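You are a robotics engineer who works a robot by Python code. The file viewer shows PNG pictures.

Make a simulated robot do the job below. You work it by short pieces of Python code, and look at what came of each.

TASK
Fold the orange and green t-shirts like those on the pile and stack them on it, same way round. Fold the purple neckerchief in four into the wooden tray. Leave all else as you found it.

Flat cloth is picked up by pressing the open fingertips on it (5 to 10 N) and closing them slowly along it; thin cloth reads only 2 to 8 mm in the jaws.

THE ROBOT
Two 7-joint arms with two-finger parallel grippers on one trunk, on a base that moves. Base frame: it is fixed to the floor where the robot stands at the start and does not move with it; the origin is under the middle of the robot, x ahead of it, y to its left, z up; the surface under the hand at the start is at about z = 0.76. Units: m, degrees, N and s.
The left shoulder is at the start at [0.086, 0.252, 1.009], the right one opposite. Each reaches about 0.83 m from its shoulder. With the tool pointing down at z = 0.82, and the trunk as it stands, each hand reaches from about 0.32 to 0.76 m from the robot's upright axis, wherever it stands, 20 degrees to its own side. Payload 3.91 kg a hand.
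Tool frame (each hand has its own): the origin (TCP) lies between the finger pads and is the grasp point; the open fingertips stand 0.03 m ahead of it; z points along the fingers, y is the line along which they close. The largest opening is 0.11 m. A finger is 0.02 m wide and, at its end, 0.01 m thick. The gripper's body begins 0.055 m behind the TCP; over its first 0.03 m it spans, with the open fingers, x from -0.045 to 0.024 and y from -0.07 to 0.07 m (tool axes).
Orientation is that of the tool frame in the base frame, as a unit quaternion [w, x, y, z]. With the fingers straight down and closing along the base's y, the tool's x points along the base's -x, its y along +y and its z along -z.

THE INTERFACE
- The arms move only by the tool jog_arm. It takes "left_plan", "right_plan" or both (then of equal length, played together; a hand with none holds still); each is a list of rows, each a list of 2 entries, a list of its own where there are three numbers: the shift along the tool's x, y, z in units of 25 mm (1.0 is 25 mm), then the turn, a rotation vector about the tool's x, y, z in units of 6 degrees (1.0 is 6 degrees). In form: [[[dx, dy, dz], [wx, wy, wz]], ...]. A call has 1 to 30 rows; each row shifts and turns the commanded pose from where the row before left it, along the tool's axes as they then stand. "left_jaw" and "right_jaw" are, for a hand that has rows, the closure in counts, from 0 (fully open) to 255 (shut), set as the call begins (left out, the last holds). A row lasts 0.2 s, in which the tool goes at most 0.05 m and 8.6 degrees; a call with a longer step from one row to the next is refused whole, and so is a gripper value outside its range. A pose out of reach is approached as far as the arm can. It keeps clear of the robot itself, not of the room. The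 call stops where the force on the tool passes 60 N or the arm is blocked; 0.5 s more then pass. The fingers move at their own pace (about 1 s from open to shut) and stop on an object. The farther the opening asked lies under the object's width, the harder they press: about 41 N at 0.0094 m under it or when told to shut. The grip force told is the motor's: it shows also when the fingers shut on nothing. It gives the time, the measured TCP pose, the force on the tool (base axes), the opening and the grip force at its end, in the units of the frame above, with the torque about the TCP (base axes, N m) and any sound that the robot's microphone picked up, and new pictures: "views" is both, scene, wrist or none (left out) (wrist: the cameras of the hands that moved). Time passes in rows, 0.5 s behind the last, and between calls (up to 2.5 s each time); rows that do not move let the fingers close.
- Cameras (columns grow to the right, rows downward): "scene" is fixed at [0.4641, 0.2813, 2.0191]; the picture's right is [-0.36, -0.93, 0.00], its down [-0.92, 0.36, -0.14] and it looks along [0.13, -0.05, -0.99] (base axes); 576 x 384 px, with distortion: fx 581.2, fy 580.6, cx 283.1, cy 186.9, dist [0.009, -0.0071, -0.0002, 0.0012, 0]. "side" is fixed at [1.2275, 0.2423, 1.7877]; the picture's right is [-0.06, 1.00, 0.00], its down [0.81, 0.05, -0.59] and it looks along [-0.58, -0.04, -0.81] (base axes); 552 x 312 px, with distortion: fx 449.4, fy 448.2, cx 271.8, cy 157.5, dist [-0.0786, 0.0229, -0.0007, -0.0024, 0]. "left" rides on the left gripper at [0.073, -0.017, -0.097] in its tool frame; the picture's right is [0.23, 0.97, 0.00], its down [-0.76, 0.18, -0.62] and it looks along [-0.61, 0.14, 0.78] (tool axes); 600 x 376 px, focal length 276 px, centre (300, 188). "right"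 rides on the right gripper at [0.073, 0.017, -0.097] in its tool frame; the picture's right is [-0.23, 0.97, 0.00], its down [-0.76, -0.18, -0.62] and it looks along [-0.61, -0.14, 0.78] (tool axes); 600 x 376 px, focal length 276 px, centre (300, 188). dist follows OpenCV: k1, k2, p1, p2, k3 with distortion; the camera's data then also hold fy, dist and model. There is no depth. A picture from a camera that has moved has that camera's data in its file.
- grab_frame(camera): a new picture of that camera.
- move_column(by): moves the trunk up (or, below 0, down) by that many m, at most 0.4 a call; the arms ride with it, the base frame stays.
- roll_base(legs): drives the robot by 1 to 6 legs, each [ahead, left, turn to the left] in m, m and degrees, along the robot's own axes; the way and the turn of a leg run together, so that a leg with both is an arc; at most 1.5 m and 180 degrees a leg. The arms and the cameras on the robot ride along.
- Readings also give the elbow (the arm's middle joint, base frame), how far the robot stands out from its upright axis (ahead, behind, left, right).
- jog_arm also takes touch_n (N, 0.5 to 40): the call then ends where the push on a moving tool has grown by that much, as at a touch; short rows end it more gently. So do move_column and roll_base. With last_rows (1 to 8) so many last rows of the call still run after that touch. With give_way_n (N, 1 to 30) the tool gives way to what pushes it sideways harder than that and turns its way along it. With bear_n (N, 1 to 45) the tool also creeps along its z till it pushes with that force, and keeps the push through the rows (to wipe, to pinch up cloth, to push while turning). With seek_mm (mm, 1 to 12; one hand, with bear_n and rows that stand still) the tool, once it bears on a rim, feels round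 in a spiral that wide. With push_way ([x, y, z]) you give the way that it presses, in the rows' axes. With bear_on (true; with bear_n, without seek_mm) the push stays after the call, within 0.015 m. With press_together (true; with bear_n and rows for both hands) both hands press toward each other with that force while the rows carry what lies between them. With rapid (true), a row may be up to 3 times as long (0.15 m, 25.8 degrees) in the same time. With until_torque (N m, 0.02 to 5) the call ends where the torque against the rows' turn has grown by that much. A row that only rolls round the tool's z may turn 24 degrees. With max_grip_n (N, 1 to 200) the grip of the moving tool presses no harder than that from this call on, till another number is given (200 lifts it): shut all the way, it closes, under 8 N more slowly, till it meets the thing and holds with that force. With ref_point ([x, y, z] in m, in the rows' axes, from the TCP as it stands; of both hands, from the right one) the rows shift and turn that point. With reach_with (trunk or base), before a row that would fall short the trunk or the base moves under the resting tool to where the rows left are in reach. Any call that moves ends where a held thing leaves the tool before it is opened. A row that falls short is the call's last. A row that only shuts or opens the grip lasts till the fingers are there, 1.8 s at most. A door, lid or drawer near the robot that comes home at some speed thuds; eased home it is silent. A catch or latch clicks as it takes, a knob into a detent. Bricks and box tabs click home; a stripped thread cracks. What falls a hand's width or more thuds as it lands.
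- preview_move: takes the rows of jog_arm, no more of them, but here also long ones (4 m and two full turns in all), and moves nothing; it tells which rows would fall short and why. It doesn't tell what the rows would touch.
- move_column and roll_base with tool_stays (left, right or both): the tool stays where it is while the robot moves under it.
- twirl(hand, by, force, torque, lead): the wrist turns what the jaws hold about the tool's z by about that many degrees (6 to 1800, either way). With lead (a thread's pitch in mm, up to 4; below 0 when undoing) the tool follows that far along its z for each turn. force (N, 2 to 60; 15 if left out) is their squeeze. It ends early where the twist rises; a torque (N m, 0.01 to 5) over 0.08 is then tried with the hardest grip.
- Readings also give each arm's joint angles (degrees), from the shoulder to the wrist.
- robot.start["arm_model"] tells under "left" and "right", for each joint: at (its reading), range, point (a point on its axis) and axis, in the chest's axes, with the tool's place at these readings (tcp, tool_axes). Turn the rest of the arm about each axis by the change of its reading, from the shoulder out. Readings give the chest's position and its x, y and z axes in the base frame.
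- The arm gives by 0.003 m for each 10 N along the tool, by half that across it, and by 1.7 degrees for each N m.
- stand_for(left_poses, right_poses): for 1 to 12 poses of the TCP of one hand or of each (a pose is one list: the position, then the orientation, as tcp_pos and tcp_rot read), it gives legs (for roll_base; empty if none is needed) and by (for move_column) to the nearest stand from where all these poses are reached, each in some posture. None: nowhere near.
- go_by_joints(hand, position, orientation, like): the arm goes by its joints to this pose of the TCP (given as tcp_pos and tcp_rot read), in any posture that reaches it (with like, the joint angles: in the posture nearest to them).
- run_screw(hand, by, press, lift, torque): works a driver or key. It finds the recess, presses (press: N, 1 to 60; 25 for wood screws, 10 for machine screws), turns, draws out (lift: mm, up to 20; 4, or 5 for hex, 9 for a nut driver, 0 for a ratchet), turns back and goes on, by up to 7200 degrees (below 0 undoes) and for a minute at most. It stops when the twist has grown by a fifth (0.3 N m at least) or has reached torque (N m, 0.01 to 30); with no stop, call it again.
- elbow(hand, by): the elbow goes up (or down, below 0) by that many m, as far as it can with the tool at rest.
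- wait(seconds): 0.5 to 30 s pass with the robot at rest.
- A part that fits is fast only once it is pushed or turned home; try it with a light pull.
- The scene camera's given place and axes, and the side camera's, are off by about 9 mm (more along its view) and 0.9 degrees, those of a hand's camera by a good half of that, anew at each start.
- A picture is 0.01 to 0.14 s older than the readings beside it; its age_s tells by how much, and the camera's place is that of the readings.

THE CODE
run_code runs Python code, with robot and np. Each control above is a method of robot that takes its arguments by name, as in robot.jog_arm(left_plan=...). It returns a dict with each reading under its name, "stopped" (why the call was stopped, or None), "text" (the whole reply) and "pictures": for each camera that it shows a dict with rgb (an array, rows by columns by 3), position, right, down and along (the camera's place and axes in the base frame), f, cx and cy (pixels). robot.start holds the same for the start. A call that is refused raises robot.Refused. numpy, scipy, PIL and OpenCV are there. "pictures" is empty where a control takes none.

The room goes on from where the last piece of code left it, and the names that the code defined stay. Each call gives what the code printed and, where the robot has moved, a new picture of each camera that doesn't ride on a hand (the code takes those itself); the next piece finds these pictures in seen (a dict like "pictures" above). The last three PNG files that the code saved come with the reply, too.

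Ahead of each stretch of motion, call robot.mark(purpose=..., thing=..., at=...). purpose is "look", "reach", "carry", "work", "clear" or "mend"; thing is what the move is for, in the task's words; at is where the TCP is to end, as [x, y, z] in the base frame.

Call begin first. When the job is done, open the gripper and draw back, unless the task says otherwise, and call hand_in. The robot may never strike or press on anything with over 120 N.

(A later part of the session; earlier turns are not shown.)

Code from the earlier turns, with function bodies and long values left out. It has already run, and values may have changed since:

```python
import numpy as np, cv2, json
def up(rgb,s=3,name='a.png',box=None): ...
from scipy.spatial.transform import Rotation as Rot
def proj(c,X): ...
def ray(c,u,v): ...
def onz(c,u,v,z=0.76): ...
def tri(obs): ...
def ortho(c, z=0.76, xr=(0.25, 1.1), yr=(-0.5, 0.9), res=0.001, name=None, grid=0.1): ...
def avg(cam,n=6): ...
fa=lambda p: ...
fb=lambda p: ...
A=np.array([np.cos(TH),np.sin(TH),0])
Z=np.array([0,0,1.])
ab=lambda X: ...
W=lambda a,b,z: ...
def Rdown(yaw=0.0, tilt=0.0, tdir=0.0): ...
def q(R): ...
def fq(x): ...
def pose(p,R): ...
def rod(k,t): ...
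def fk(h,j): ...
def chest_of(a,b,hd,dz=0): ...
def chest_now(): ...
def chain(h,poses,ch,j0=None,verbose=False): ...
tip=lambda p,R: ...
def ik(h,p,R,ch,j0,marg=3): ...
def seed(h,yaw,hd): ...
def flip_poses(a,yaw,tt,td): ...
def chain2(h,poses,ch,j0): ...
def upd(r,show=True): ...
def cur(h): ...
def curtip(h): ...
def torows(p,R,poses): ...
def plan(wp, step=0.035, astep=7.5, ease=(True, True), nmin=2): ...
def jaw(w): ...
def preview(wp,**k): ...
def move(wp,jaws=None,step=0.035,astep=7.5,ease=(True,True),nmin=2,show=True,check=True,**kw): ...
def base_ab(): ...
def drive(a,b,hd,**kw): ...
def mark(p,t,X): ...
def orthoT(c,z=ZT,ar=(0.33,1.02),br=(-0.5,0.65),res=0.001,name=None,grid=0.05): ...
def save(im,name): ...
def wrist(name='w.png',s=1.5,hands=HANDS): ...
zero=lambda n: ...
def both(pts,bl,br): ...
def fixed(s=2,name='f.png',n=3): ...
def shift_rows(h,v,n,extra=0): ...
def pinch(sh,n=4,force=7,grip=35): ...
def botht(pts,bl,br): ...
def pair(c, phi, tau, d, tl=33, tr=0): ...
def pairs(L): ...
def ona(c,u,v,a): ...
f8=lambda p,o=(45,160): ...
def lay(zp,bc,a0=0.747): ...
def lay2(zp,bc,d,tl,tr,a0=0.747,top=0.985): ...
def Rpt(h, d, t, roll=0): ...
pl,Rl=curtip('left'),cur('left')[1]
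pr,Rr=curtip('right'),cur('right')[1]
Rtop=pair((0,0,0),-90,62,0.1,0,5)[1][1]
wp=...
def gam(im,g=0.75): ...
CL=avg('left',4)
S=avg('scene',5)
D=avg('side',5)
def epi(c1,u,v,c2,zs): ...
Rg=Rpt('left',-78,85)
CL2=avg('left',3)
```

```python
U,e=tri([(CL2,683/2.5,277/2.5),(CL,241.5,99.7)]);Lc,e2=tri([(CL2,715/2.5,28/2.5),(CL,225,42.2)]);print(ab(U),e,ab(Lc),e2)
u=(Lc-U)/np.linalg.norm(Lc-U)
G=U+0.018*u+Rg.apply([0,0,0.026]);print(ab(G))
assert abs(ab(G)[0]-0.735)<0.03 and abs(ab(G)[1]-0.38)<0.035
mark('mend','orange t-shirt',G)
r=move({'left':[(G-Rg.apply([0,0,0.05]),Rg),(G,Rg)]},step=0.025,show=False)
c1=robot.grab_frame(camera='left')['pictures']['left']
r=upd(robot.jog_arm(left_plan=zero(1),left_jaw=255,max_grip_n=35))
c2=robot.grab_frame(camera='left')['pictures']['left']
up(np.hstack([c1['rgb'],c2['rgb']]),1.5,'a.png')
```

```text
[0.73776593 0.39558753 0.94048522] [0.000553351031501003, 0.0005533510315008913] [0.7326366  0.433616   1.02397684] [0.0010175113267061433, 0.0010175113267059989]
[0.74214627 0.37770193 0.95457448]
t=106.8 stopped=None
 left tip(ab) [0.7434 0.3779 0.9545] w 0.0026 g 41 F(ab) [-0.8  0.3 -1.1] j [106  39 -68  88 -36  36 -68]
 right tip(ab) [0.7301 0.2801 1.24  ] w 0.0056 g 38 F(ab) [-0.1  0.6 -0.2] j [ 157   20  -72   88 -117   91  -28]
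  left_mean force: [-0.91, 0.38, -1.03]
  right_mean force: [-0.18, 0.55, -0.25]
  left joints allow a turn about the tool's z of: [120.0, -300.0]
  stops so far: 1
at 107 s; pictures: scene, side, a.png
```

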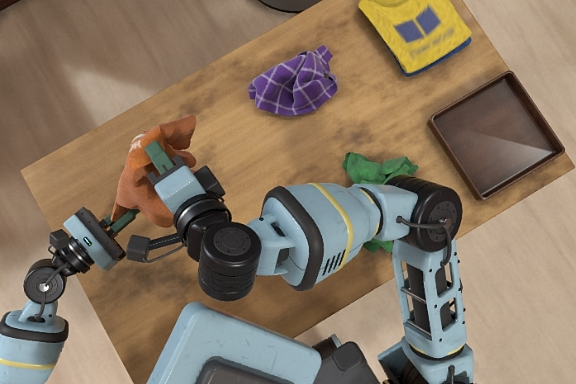

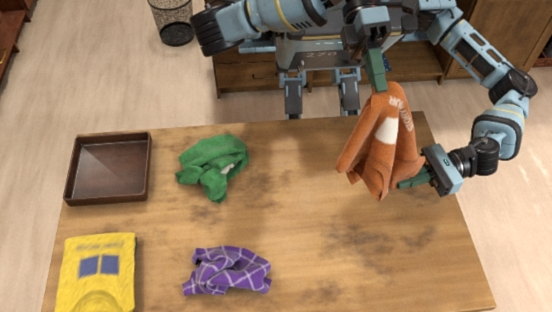

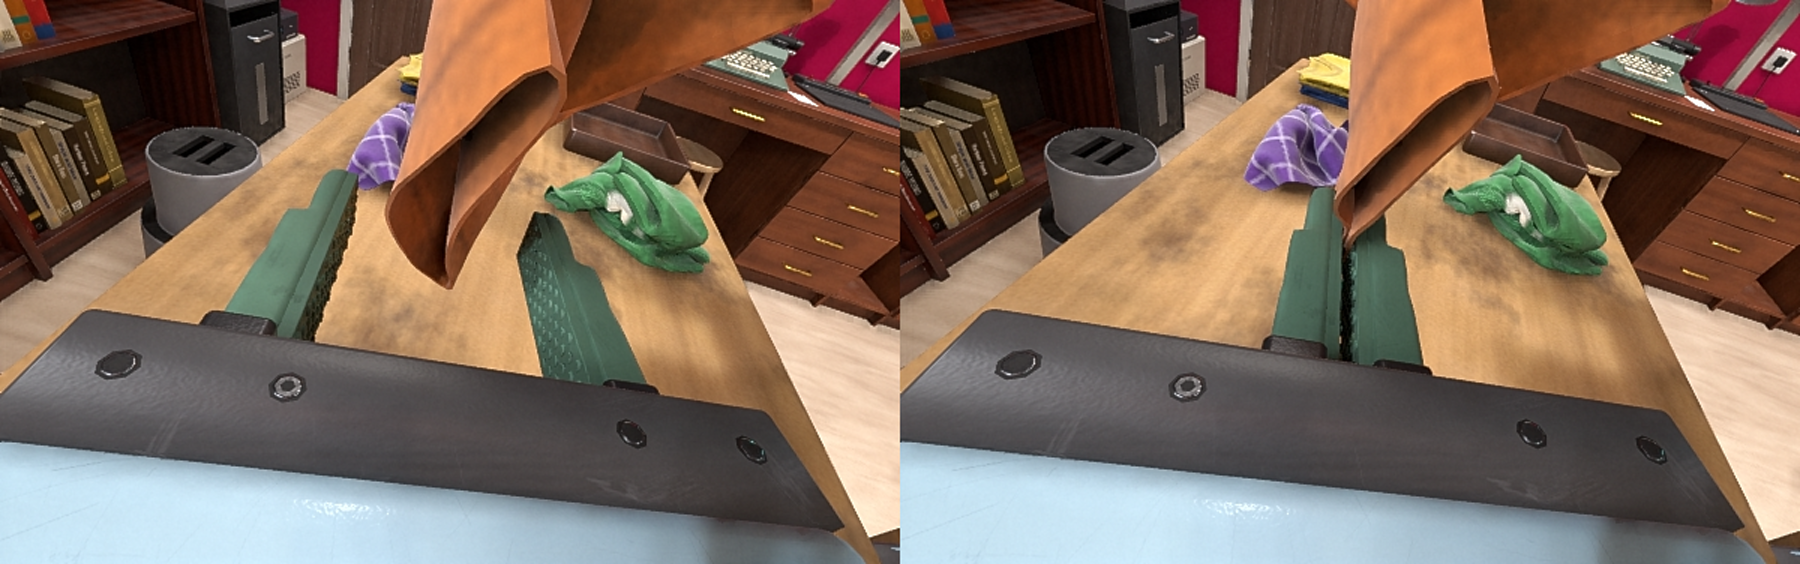

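```python
RLt=lambda tau,tl=15:pair((0,0,0),-90,tau,0.1,tl,0)[0][1]
RRt=lambda tau,tr=15:pair((0,0,0),-90,tau,0.1,0,tr)[1][1]
wp={'left':[(W(0.74,0.46,1.05),RLt(30,62)),(W(0.735,0.47,1.19),RLt(55,35)),(W(0.73,0.42,1.31),RLt(70,15))],
    'right':[(W(0.73,0.25,1.18),RRt(58,20)),(W(0.725,0.235,1.10),RRt(50,35)),(W(0.72,0.26,1.075),RRt(45,50))]}
preview(wp)
mark('mend','orange t-shirt',W(0.70,0.43,1.32))
r=move(wp,step=0.03,show=False)
r=upd(robot.jog_arm(right_plan=zero(1),right_jaw=jaw(0.06)),False)
pr,Rr=curtip('right'),cur('right')[1]
r=move({'right':[(pr-Rr.apply([0,0,0.05]),Rr),(W(0.60,0.14,1.06),Rpt('right',62,88))]})
CR=avg('right',3);up(gam(CR['rgb']),2.5,'a.png')
S,D=fixed(2.5)
```

```text
rows 15 every row is in reach
t=114.2 stopped=None
 left tip(ab) [0.73   0.4196 1.31  ] w 0.0026 g 41 F(ab) [-0.2  0.  -0.7] j [ 156   24  -64   85 -116   81  -39]
 right tip(ab) [0.6002 0.1402 1.0601] w 0.0595 g 0 F(ab) [-0.2  0.5  0.4] j [ 85  83 -36 128 -36  24 -46]
  right joints allow a turn about the tool's z of: [230.0, -150.0]
  stops so far: 1
at 115 s; pictures: scene, side, a.png, fs.png, fd.png
```

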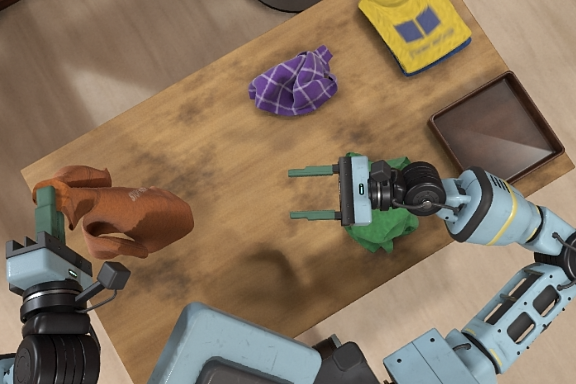

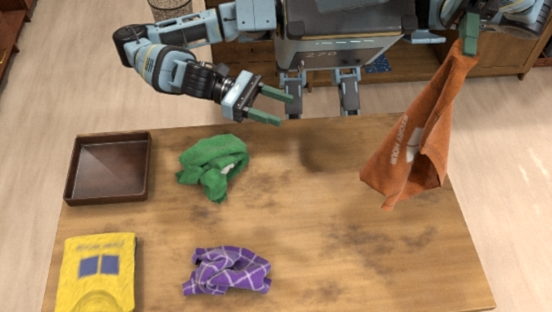

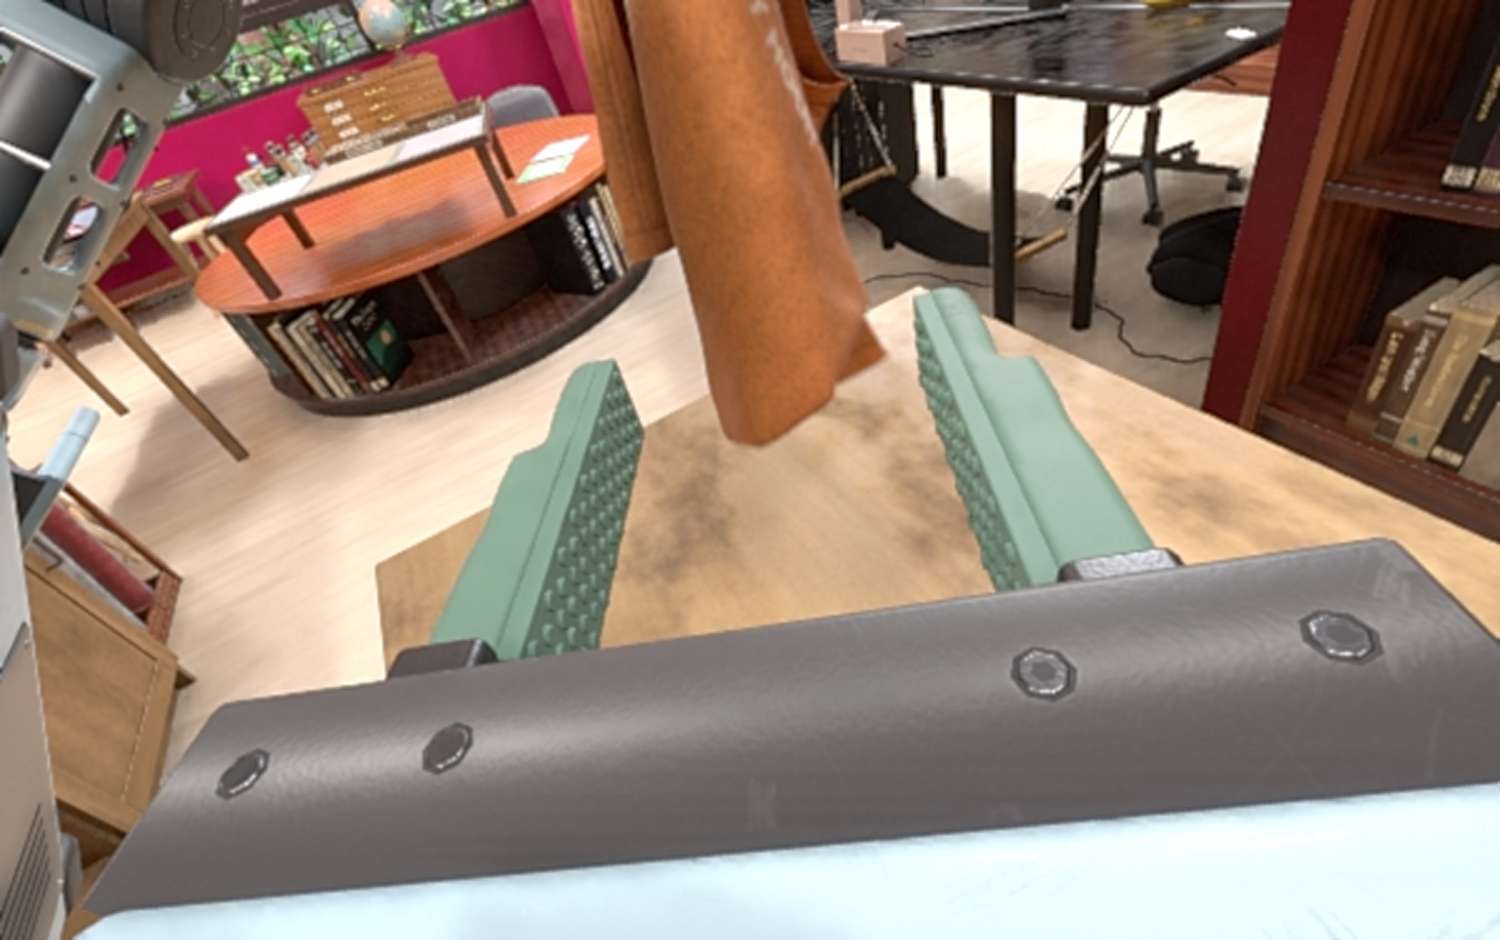

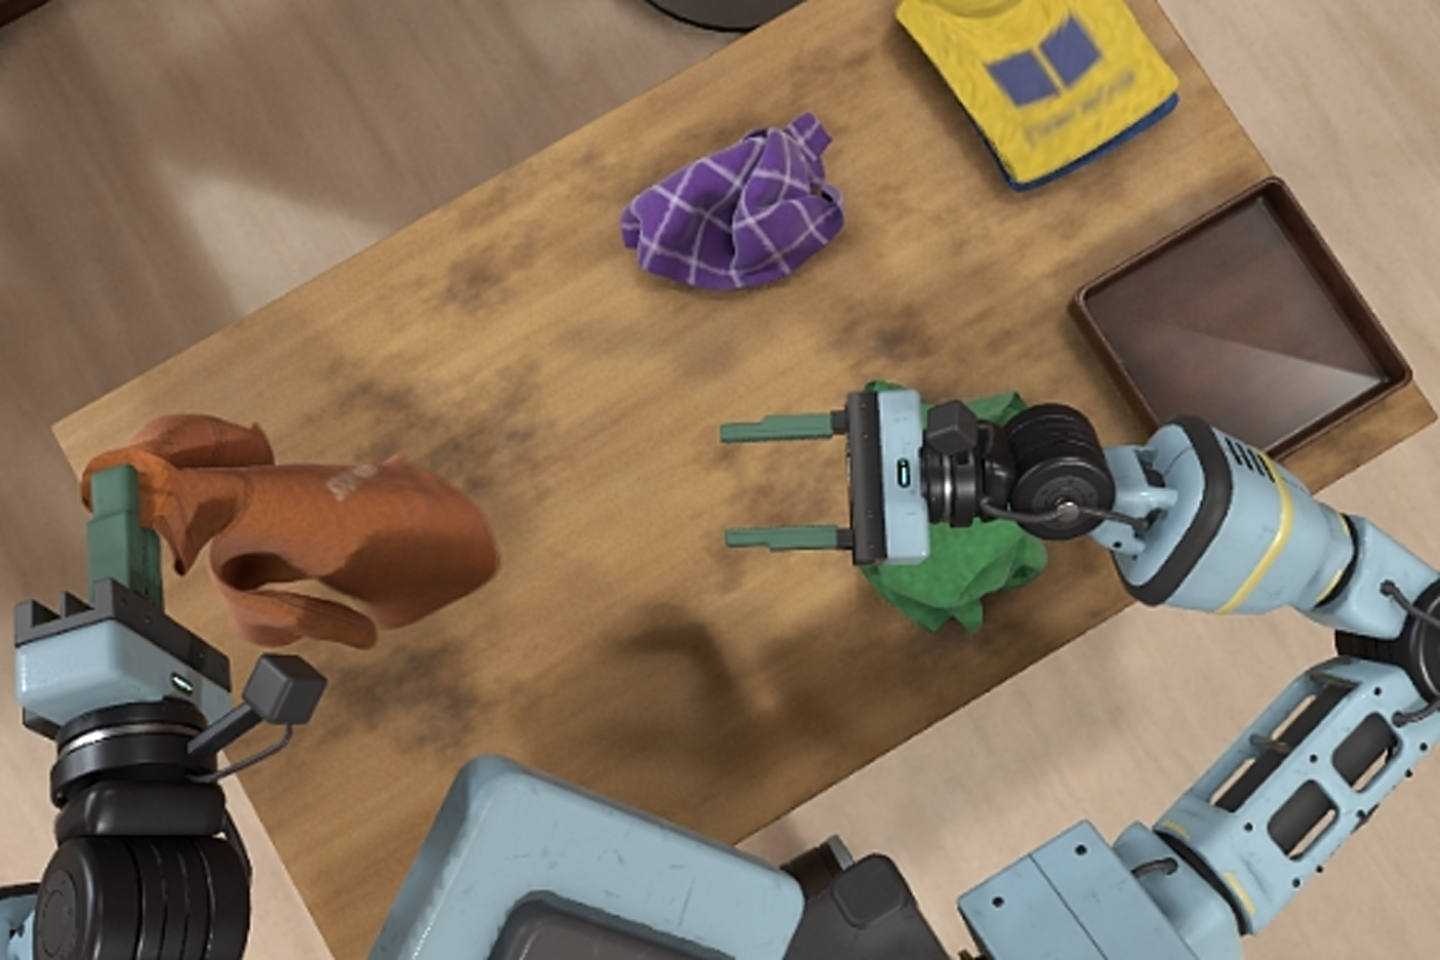

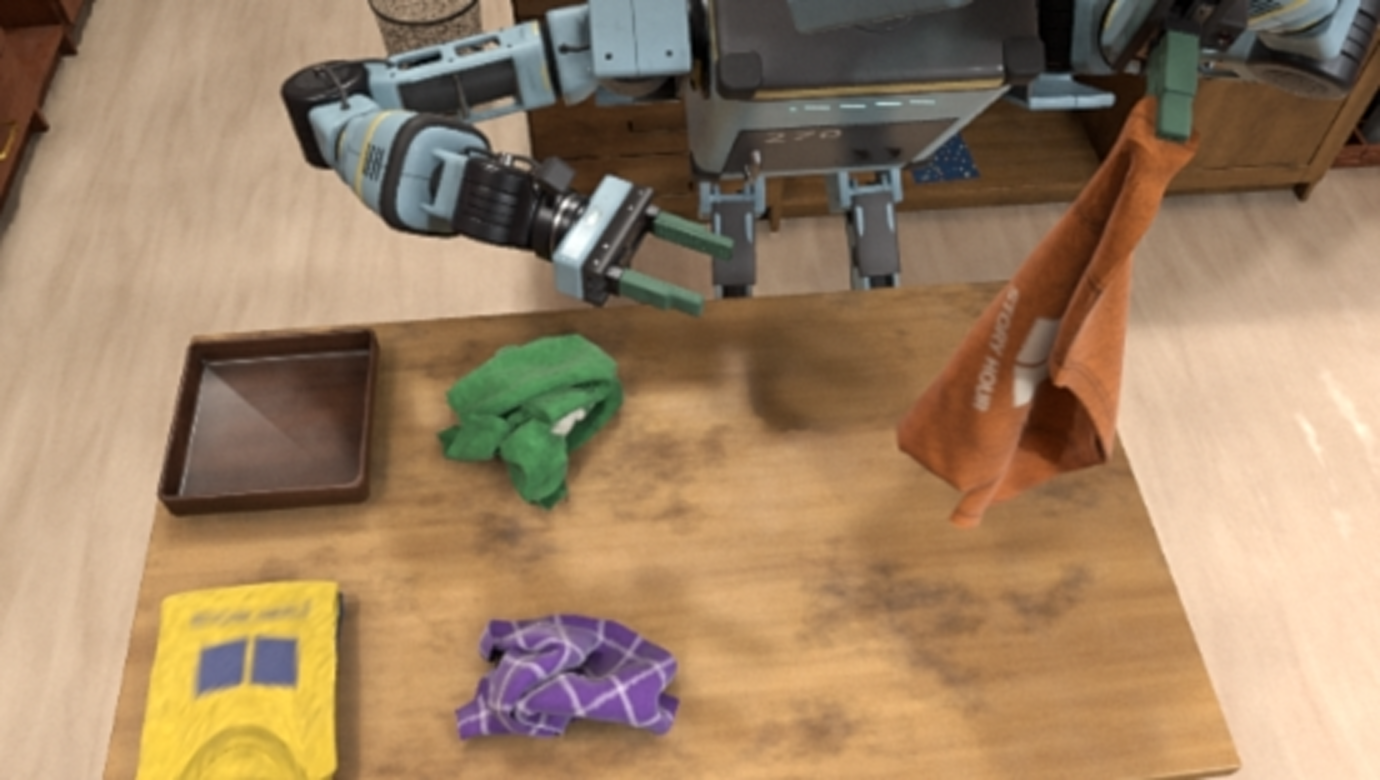

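```python
CR=avg('right',3);S=avg('scene',4);D=avg('side',4);CL=avg('left',3)
up(gam(CR['rgb'],0.65),6,'a.png',(200,0,380,190));up(gam(S['rgb'],0.65),7,'b.png',(25,155,210,275));up(gam(CL['rgb']),2.2,'c.png')
```

```text
at 118 s; pictures: a.png, b.png, c.png
```

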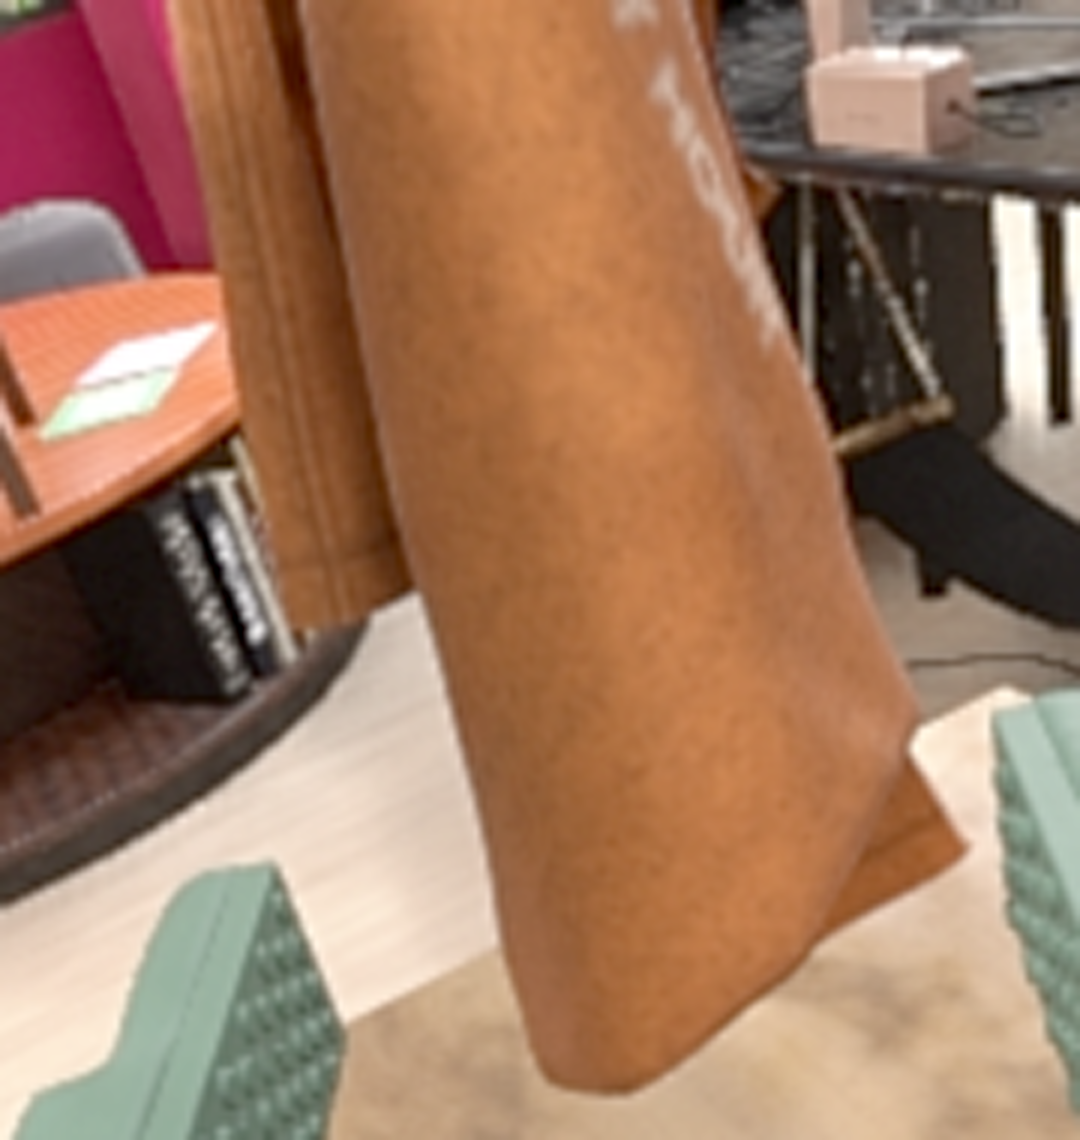

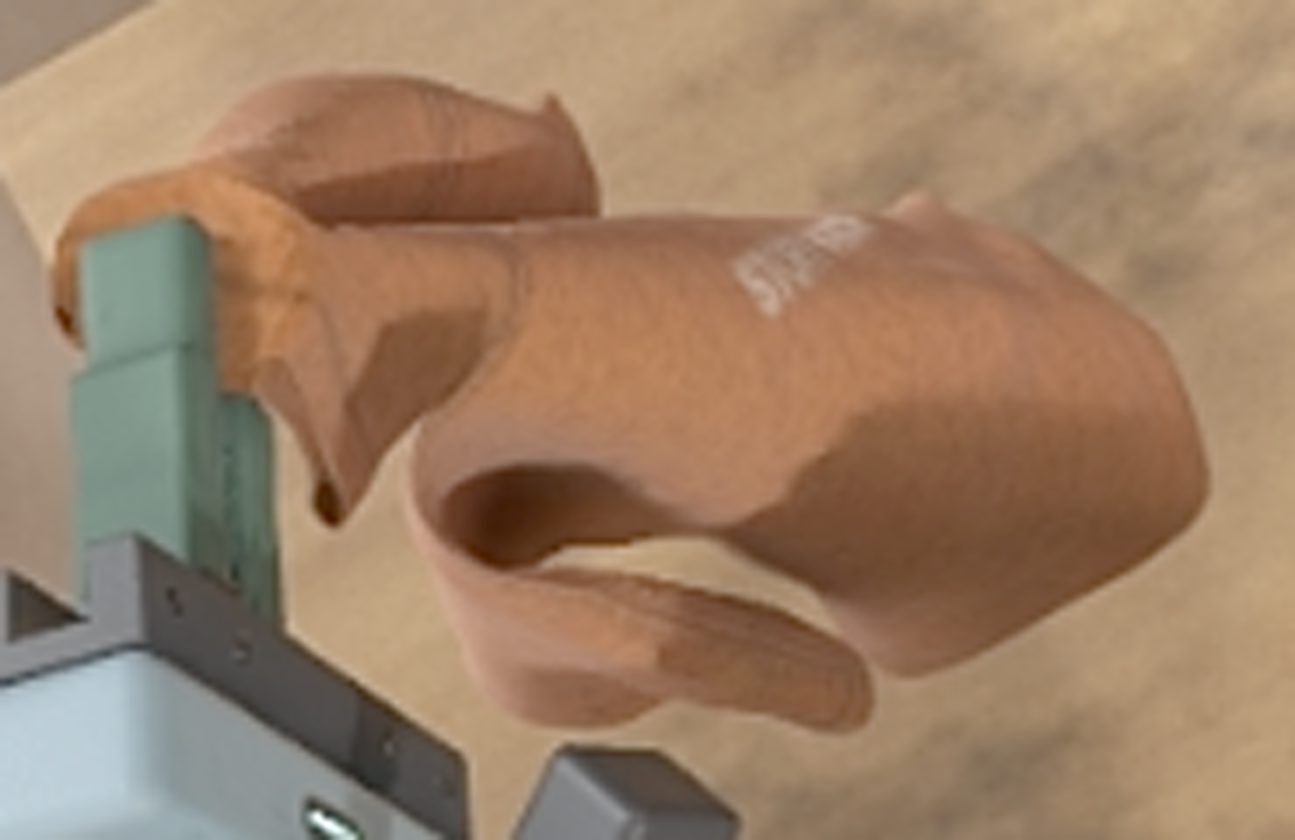

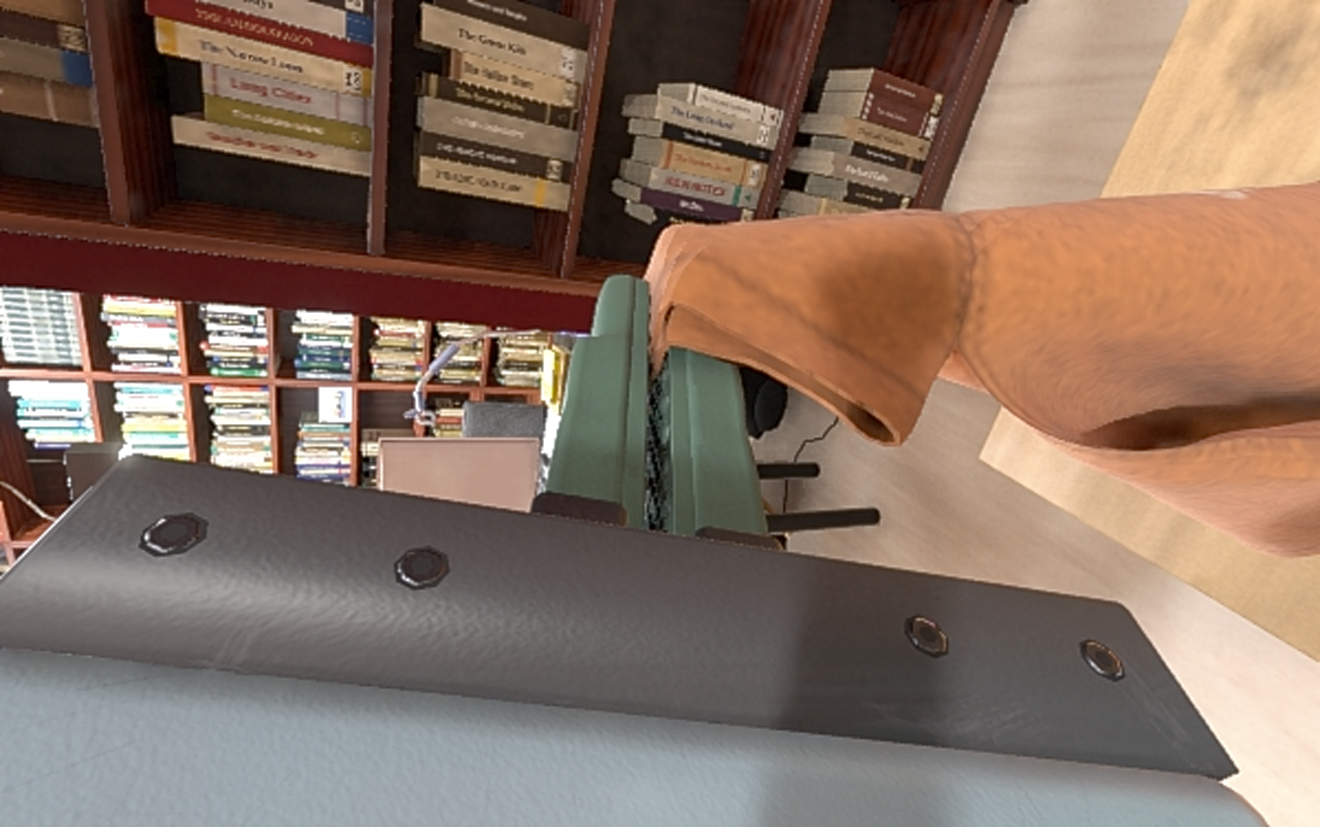

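```python
H,e=tri([(CR,255.8,104.2),(S,147.9,257.9)]);print(ab(H),e)
for p in ((560,725),(910,675),(1205,480)):
    print([ab(onz(S,25+p[0]/7,155+p[1]/7,z)).round(3) for z in (H[2]-0.1,H[2]-0.05,H[2])])
Rg=Rpt('right',62,85)
G=H+0.02*Z
wp={'right':[(G-Rg.apply([0,0,0.085]),Rg)]}
preview(wp)
mark('mend','orange t-shirt',G)
r=move(wp,jaws={'right':0.045})
CR2=avg('right',3);up(gam(CR2['rgb'],0.7),2.5,'a.png')
S=avg('scene',3);up(gam(S['rgb'],0.65),5,'b.png',(25,155,280,305))
```

```text
[0.64379914 0.40012398 0.99048859] [0.006057401016894955, 0.006057401016894736]
[array([0.692, 0.492, 0.89 ]), array([0.683, 0.48 , 0.94 ]), array([0.675, 0.467, 0.99 ])]
[array([0.655, 0.403, 0.89 ]), array([0.648, 0.394, 0.94 ]), array([0.641, 0.385, 0.99 ])]
[array([0.661, 0.306, 0.89 ]), array([0.654, 0.302, 0.94 ]), array([0.647, 0.297, 0.99 ])]
rows 7 every row is in reach
t=121.3 stopped=None
 left tip(ab) [0.7299 0.4193 1.3105] w 0.0026 g 41 F(ab) [-0.2 -0.1 -0.3] j [ 156   24  -64   85 -116   81  -39]
 right tip(ab) [0.603  0.3253 1.0189] w 0.0445 g 0 F(ab) [-0.1  0.3  0.6] j [ 104   51  -60  134 -129   29   36]
  right joints allow a turn about the tool's z of: [190.0, -250.0]
  stops so far: 1
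at 121 s; pictures: scene, side, a.png, b.png
```

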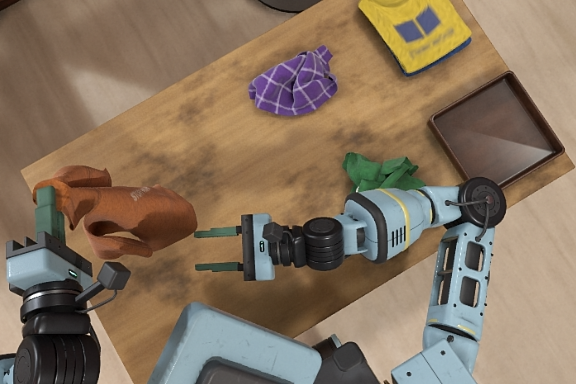

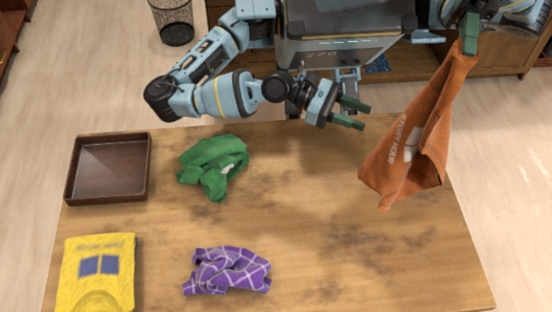

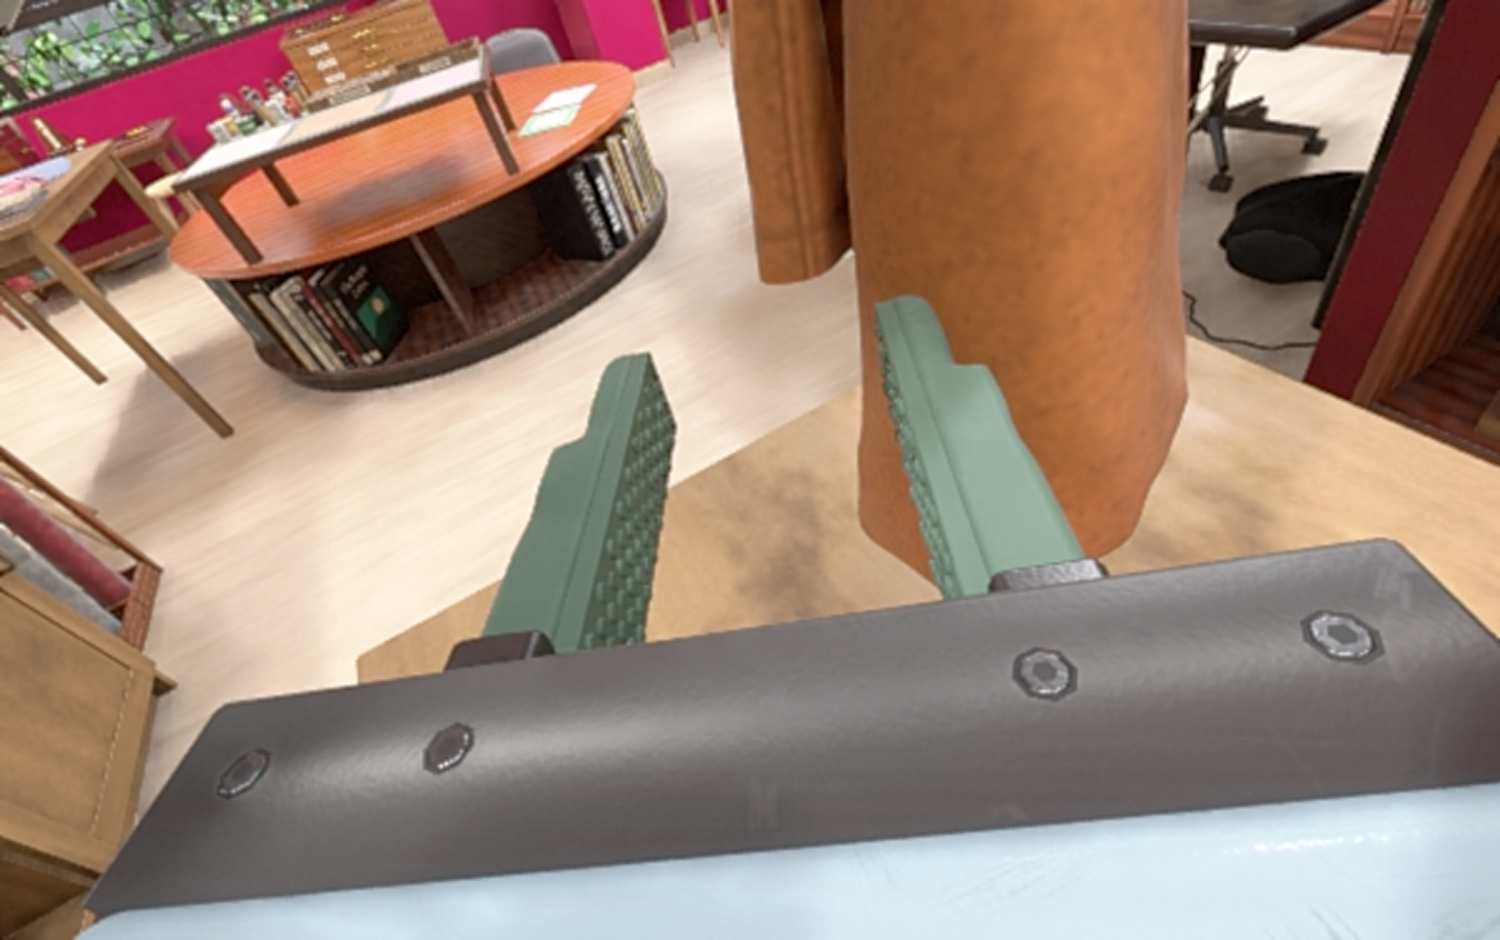

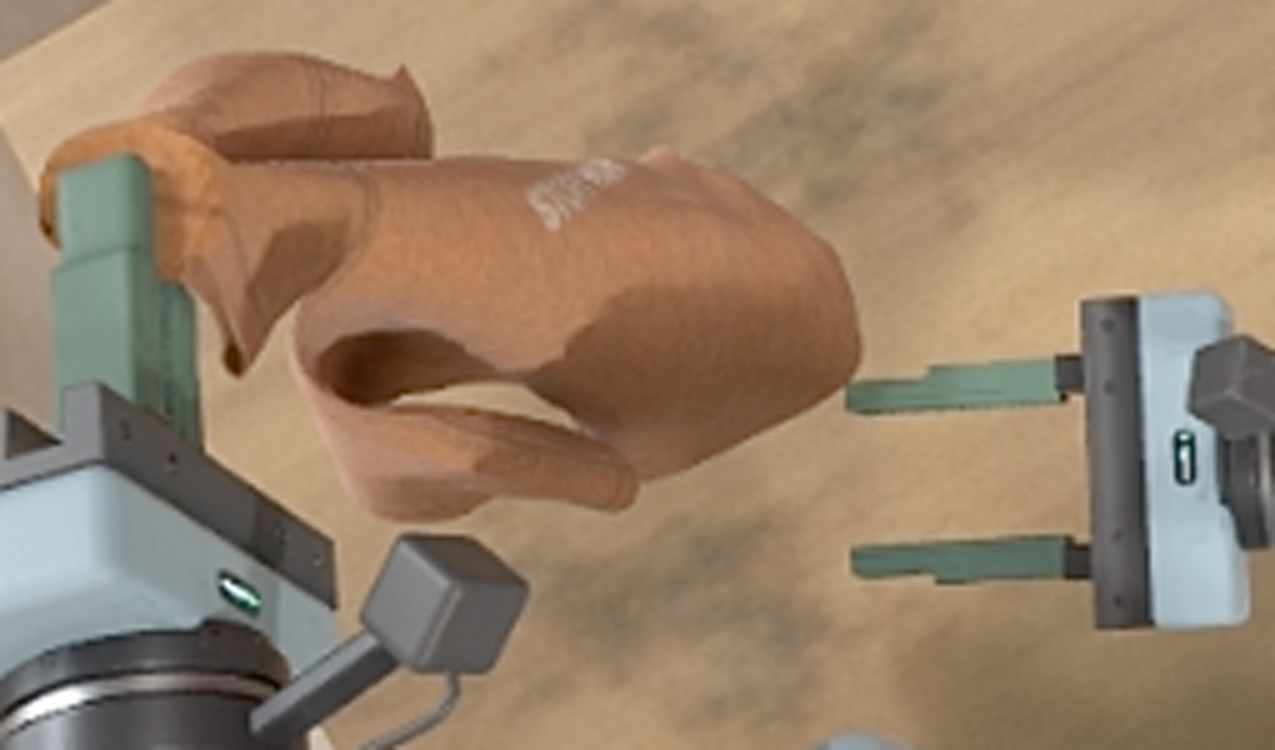

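```python
H,e=tri([(CR2,795/2.5,282/2.5),(S,25+632/5,155+497/5)]);print(ab(H),e)
H2,e=tri([(CR2,795/2.5,282/2.5),(CR,255.8,104.2)]);print(ab(H2),e)
print('scene sees own tip at',ab(onz(S,25+850/5,155+478/5,1.019)).round(3))
Hm=(H+H2)/2
side=Rg.apply([0,1,0]); side*=-np.sign(side@A)
G=Hm+0.016*Z+Rg.apply([0,0,0.026])+0.003*side;print(ab(G))
assert np.linalg.norm(H-H2)<0.025
r=move({'right':[(G-Rg.apply([0,0,0.055]),Rg),(G,Rg)]},step=0.02,show=False)
c1=robot.grab_frame(camera='right')['pictures']['right'];S1=robot.grab_frame(camera='scene')['pictures']['scene']
up(gam(c1['rgb'],0.7),2.5,'a.png');up(gam(S1['rgb'],0.65),5,'b.png',(25,155,280,305))
```

```text
[0.64363077 0.39041061 0.9949833 ] [0.00450001954407499, 0.0045000195440750845]
[0.64700304 0.3873726  0.99570165] [0.000247426695748887, 0.0002474266957488949]
scene sees own tip at [0.604 0.32  1.019]
[0.65482788 0.4131693  1.00907643]
at 123 s; pictures: scene, side, a.png, b.png
```

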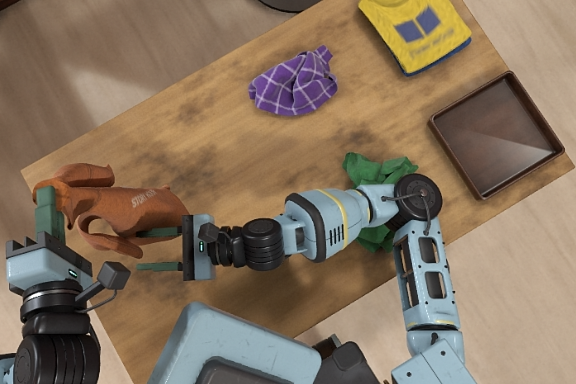

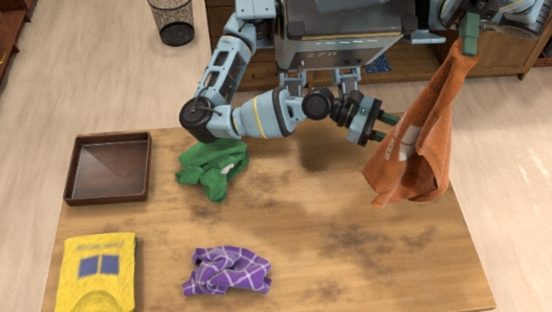

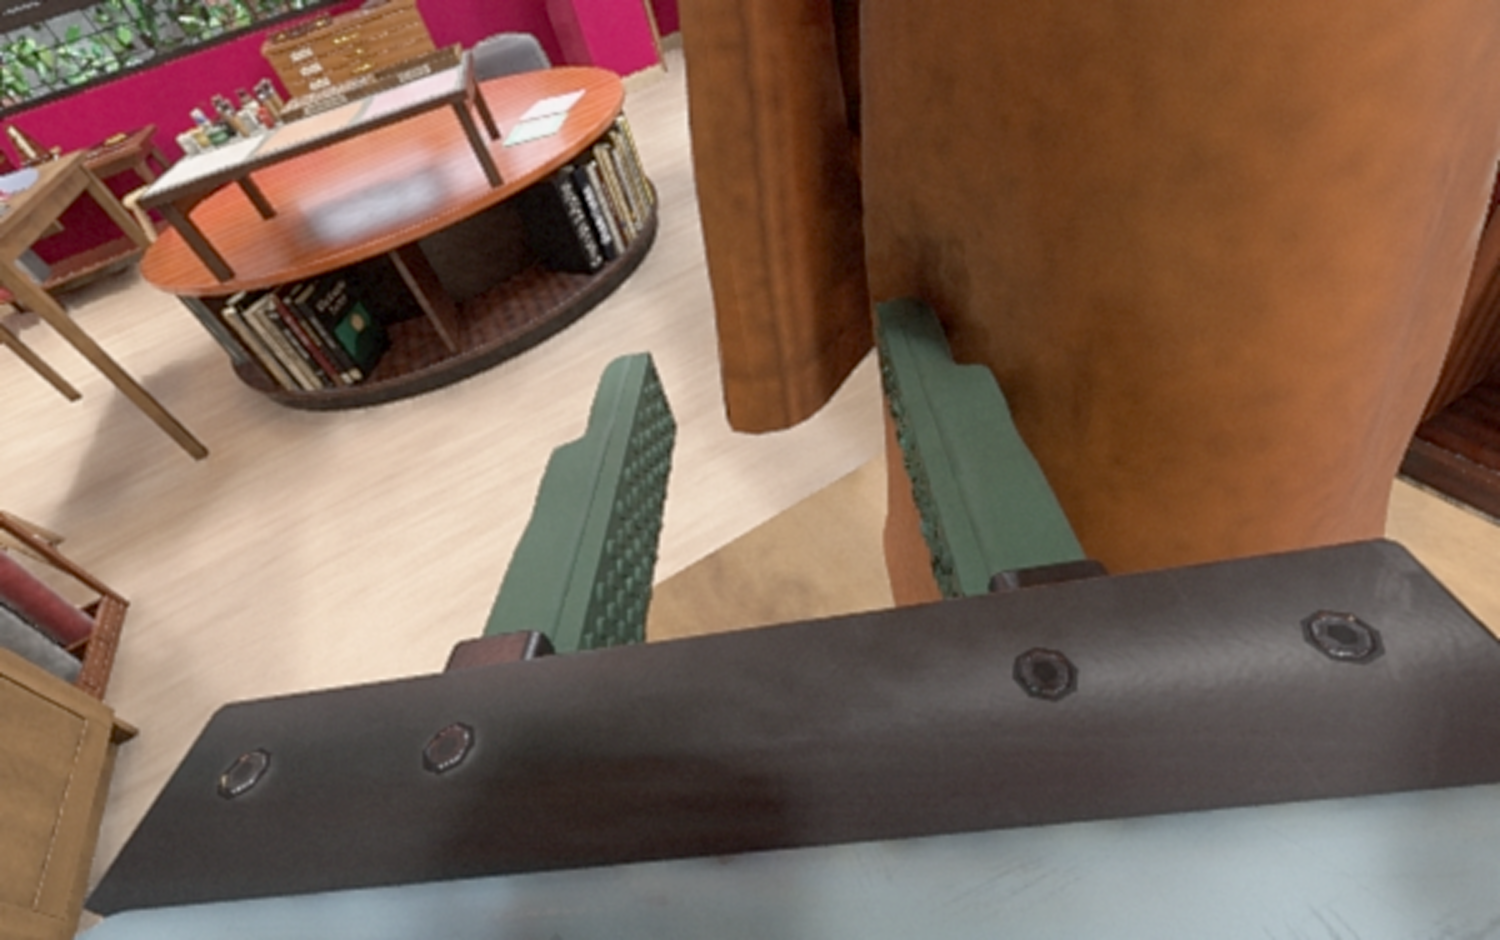

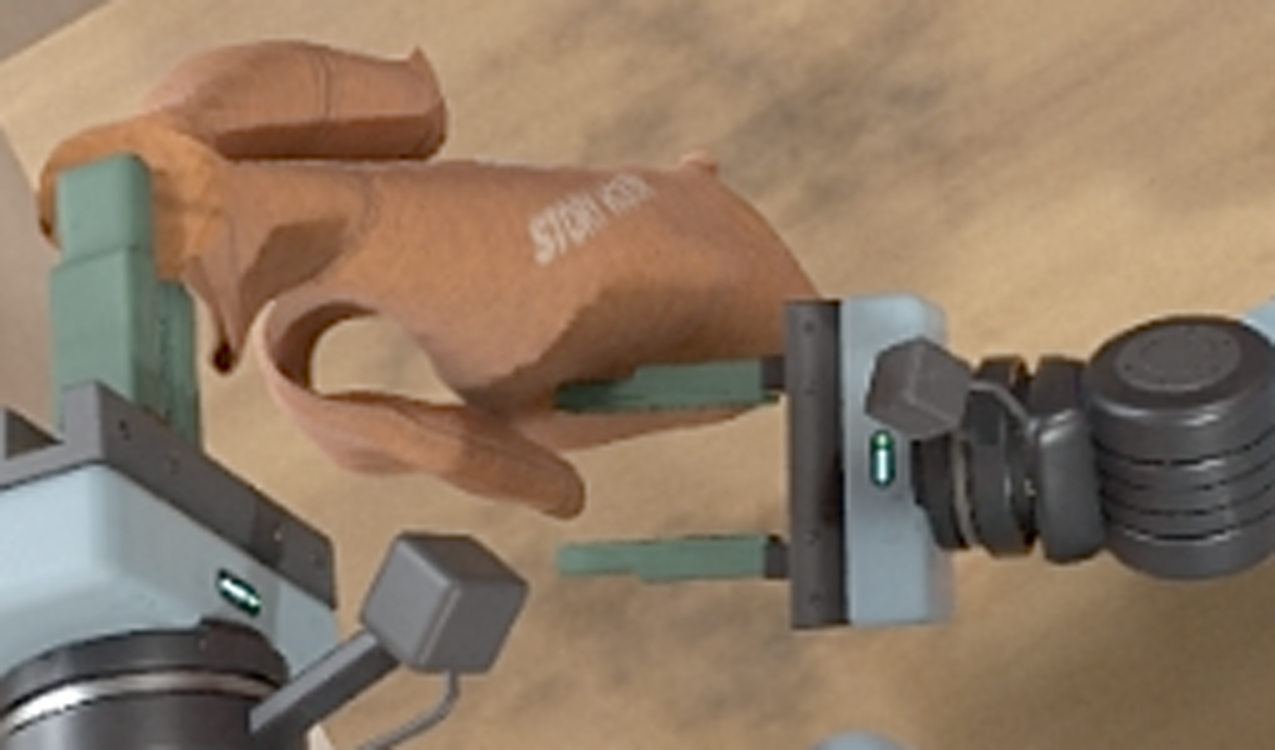

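```python
G=G+Rg.apply([0,0,0.02])+0.008*side
r=move({'right':[(G,Rg)]},step=0.012,show=False)
c1=robot.grab_frame(camera='right')['pictures']['right']
r=upd(robot.jog_arm(right_plan=zero(1),right_jaw=255,max_grip_n=35))
c2=robot.grab_frame(camera='right')['pictures']['right'];S1=robot.grab_frame(camera='scene')['pictures']['scene']
up(gam(np.hstack([c1['rgb'],c2['rgb']]),0.7),1.5,'a.png');up(gam(S1['rgb'],0.65),5,'b.png',(25,155,280,305))
```

```text
t=128.0 stopped=None
 left tip(ab) [0.73  0.419 1.31 ] w 0.0026 g 41 F(ab) [-0.1 -0.3 -0.8] j [ 156   24  -64   85 -116   81  -39]
 right tip(ab) [0.6567 0.4352 1.0081] w 0.0026 g 30 F(ab) [-0.   0.4  0.4] j [ 104   27  -63  117 -140   35   37]
  left_mean force: [-0.08, -0.28, -0.72]
  right_mean force: [-0.15, 0.35, 0.45]
  right joints allow a turn about the tool's z of: [190.0, -250.0]
  stops so far: 1
at 128 s; pictures: scene, side, a.png, b.png
```

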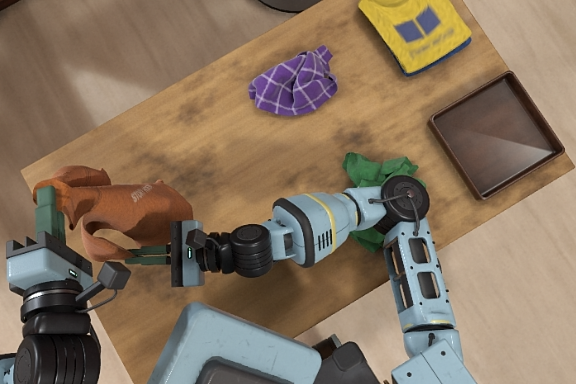

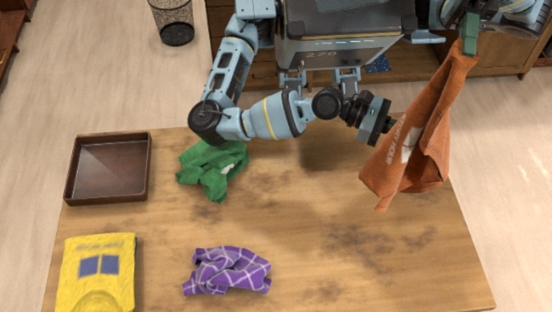

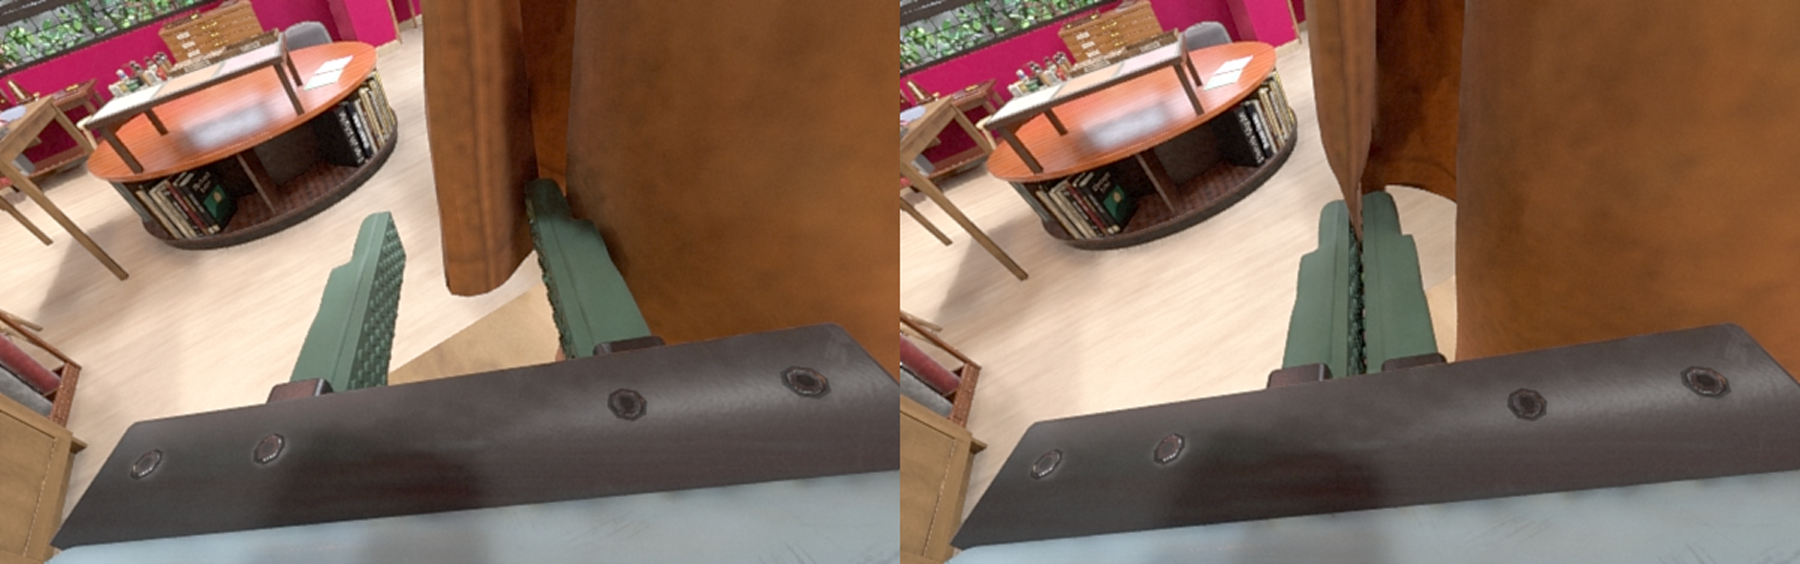

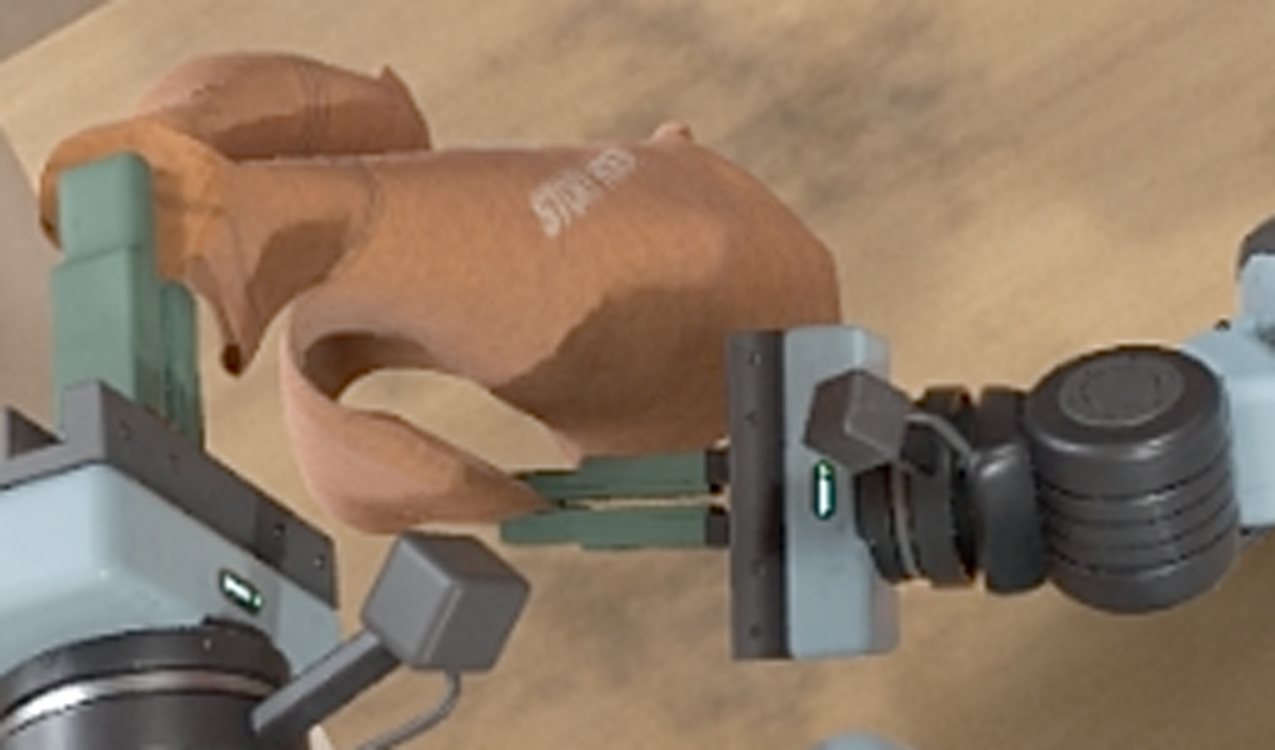

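```python
wp={'left':[(W(0.74,0.44,1.31),RLt(72,8)),(W(0.79,0.46,1.305),RLt(76,-5)),(W(0.84,0.468,1.30),RLt(80,-18))],
    'right':[(W(0.655,0.32,1.06),Rpt('right',55,85,0)),(W(0.73,0.19,1.16),RRt(70,30)),(W(0.84,0.143,1.212),RRt(75,5))]}
preview(wp,step=0.03)
mark('mend','orange t-shirt',W(0.81,0.143,1.22))
r=move(wp,step=0.03)
cs=wrist()
S,D=fixed(2.5)
```

```text
rows 21 every row is in reach
t=133.5 stopped=None
 left tip(ab) [0.8399 0.4683 1.3003] w 0.0026 g 41 F(ab) [ 0.1 -0.1 -0.2] j [ 157    9  -80   62 -143   84  -31]
 right tip(ab) [0.8404 0.1433 1.2115] w 0.0026 g 41 F(ab) [0.1 0.8 0.4] j [ 147   37  -77   88 -129   66  -38]
  left joints allow a turn about the tool's z of: [150.0, -210.0]
  right joints allow a turn about the tool's z of: [240.0, -140.0]
  stops so far: 1
at 134 s; pictures: scene, side, w.png, fs.png, fd.png
```

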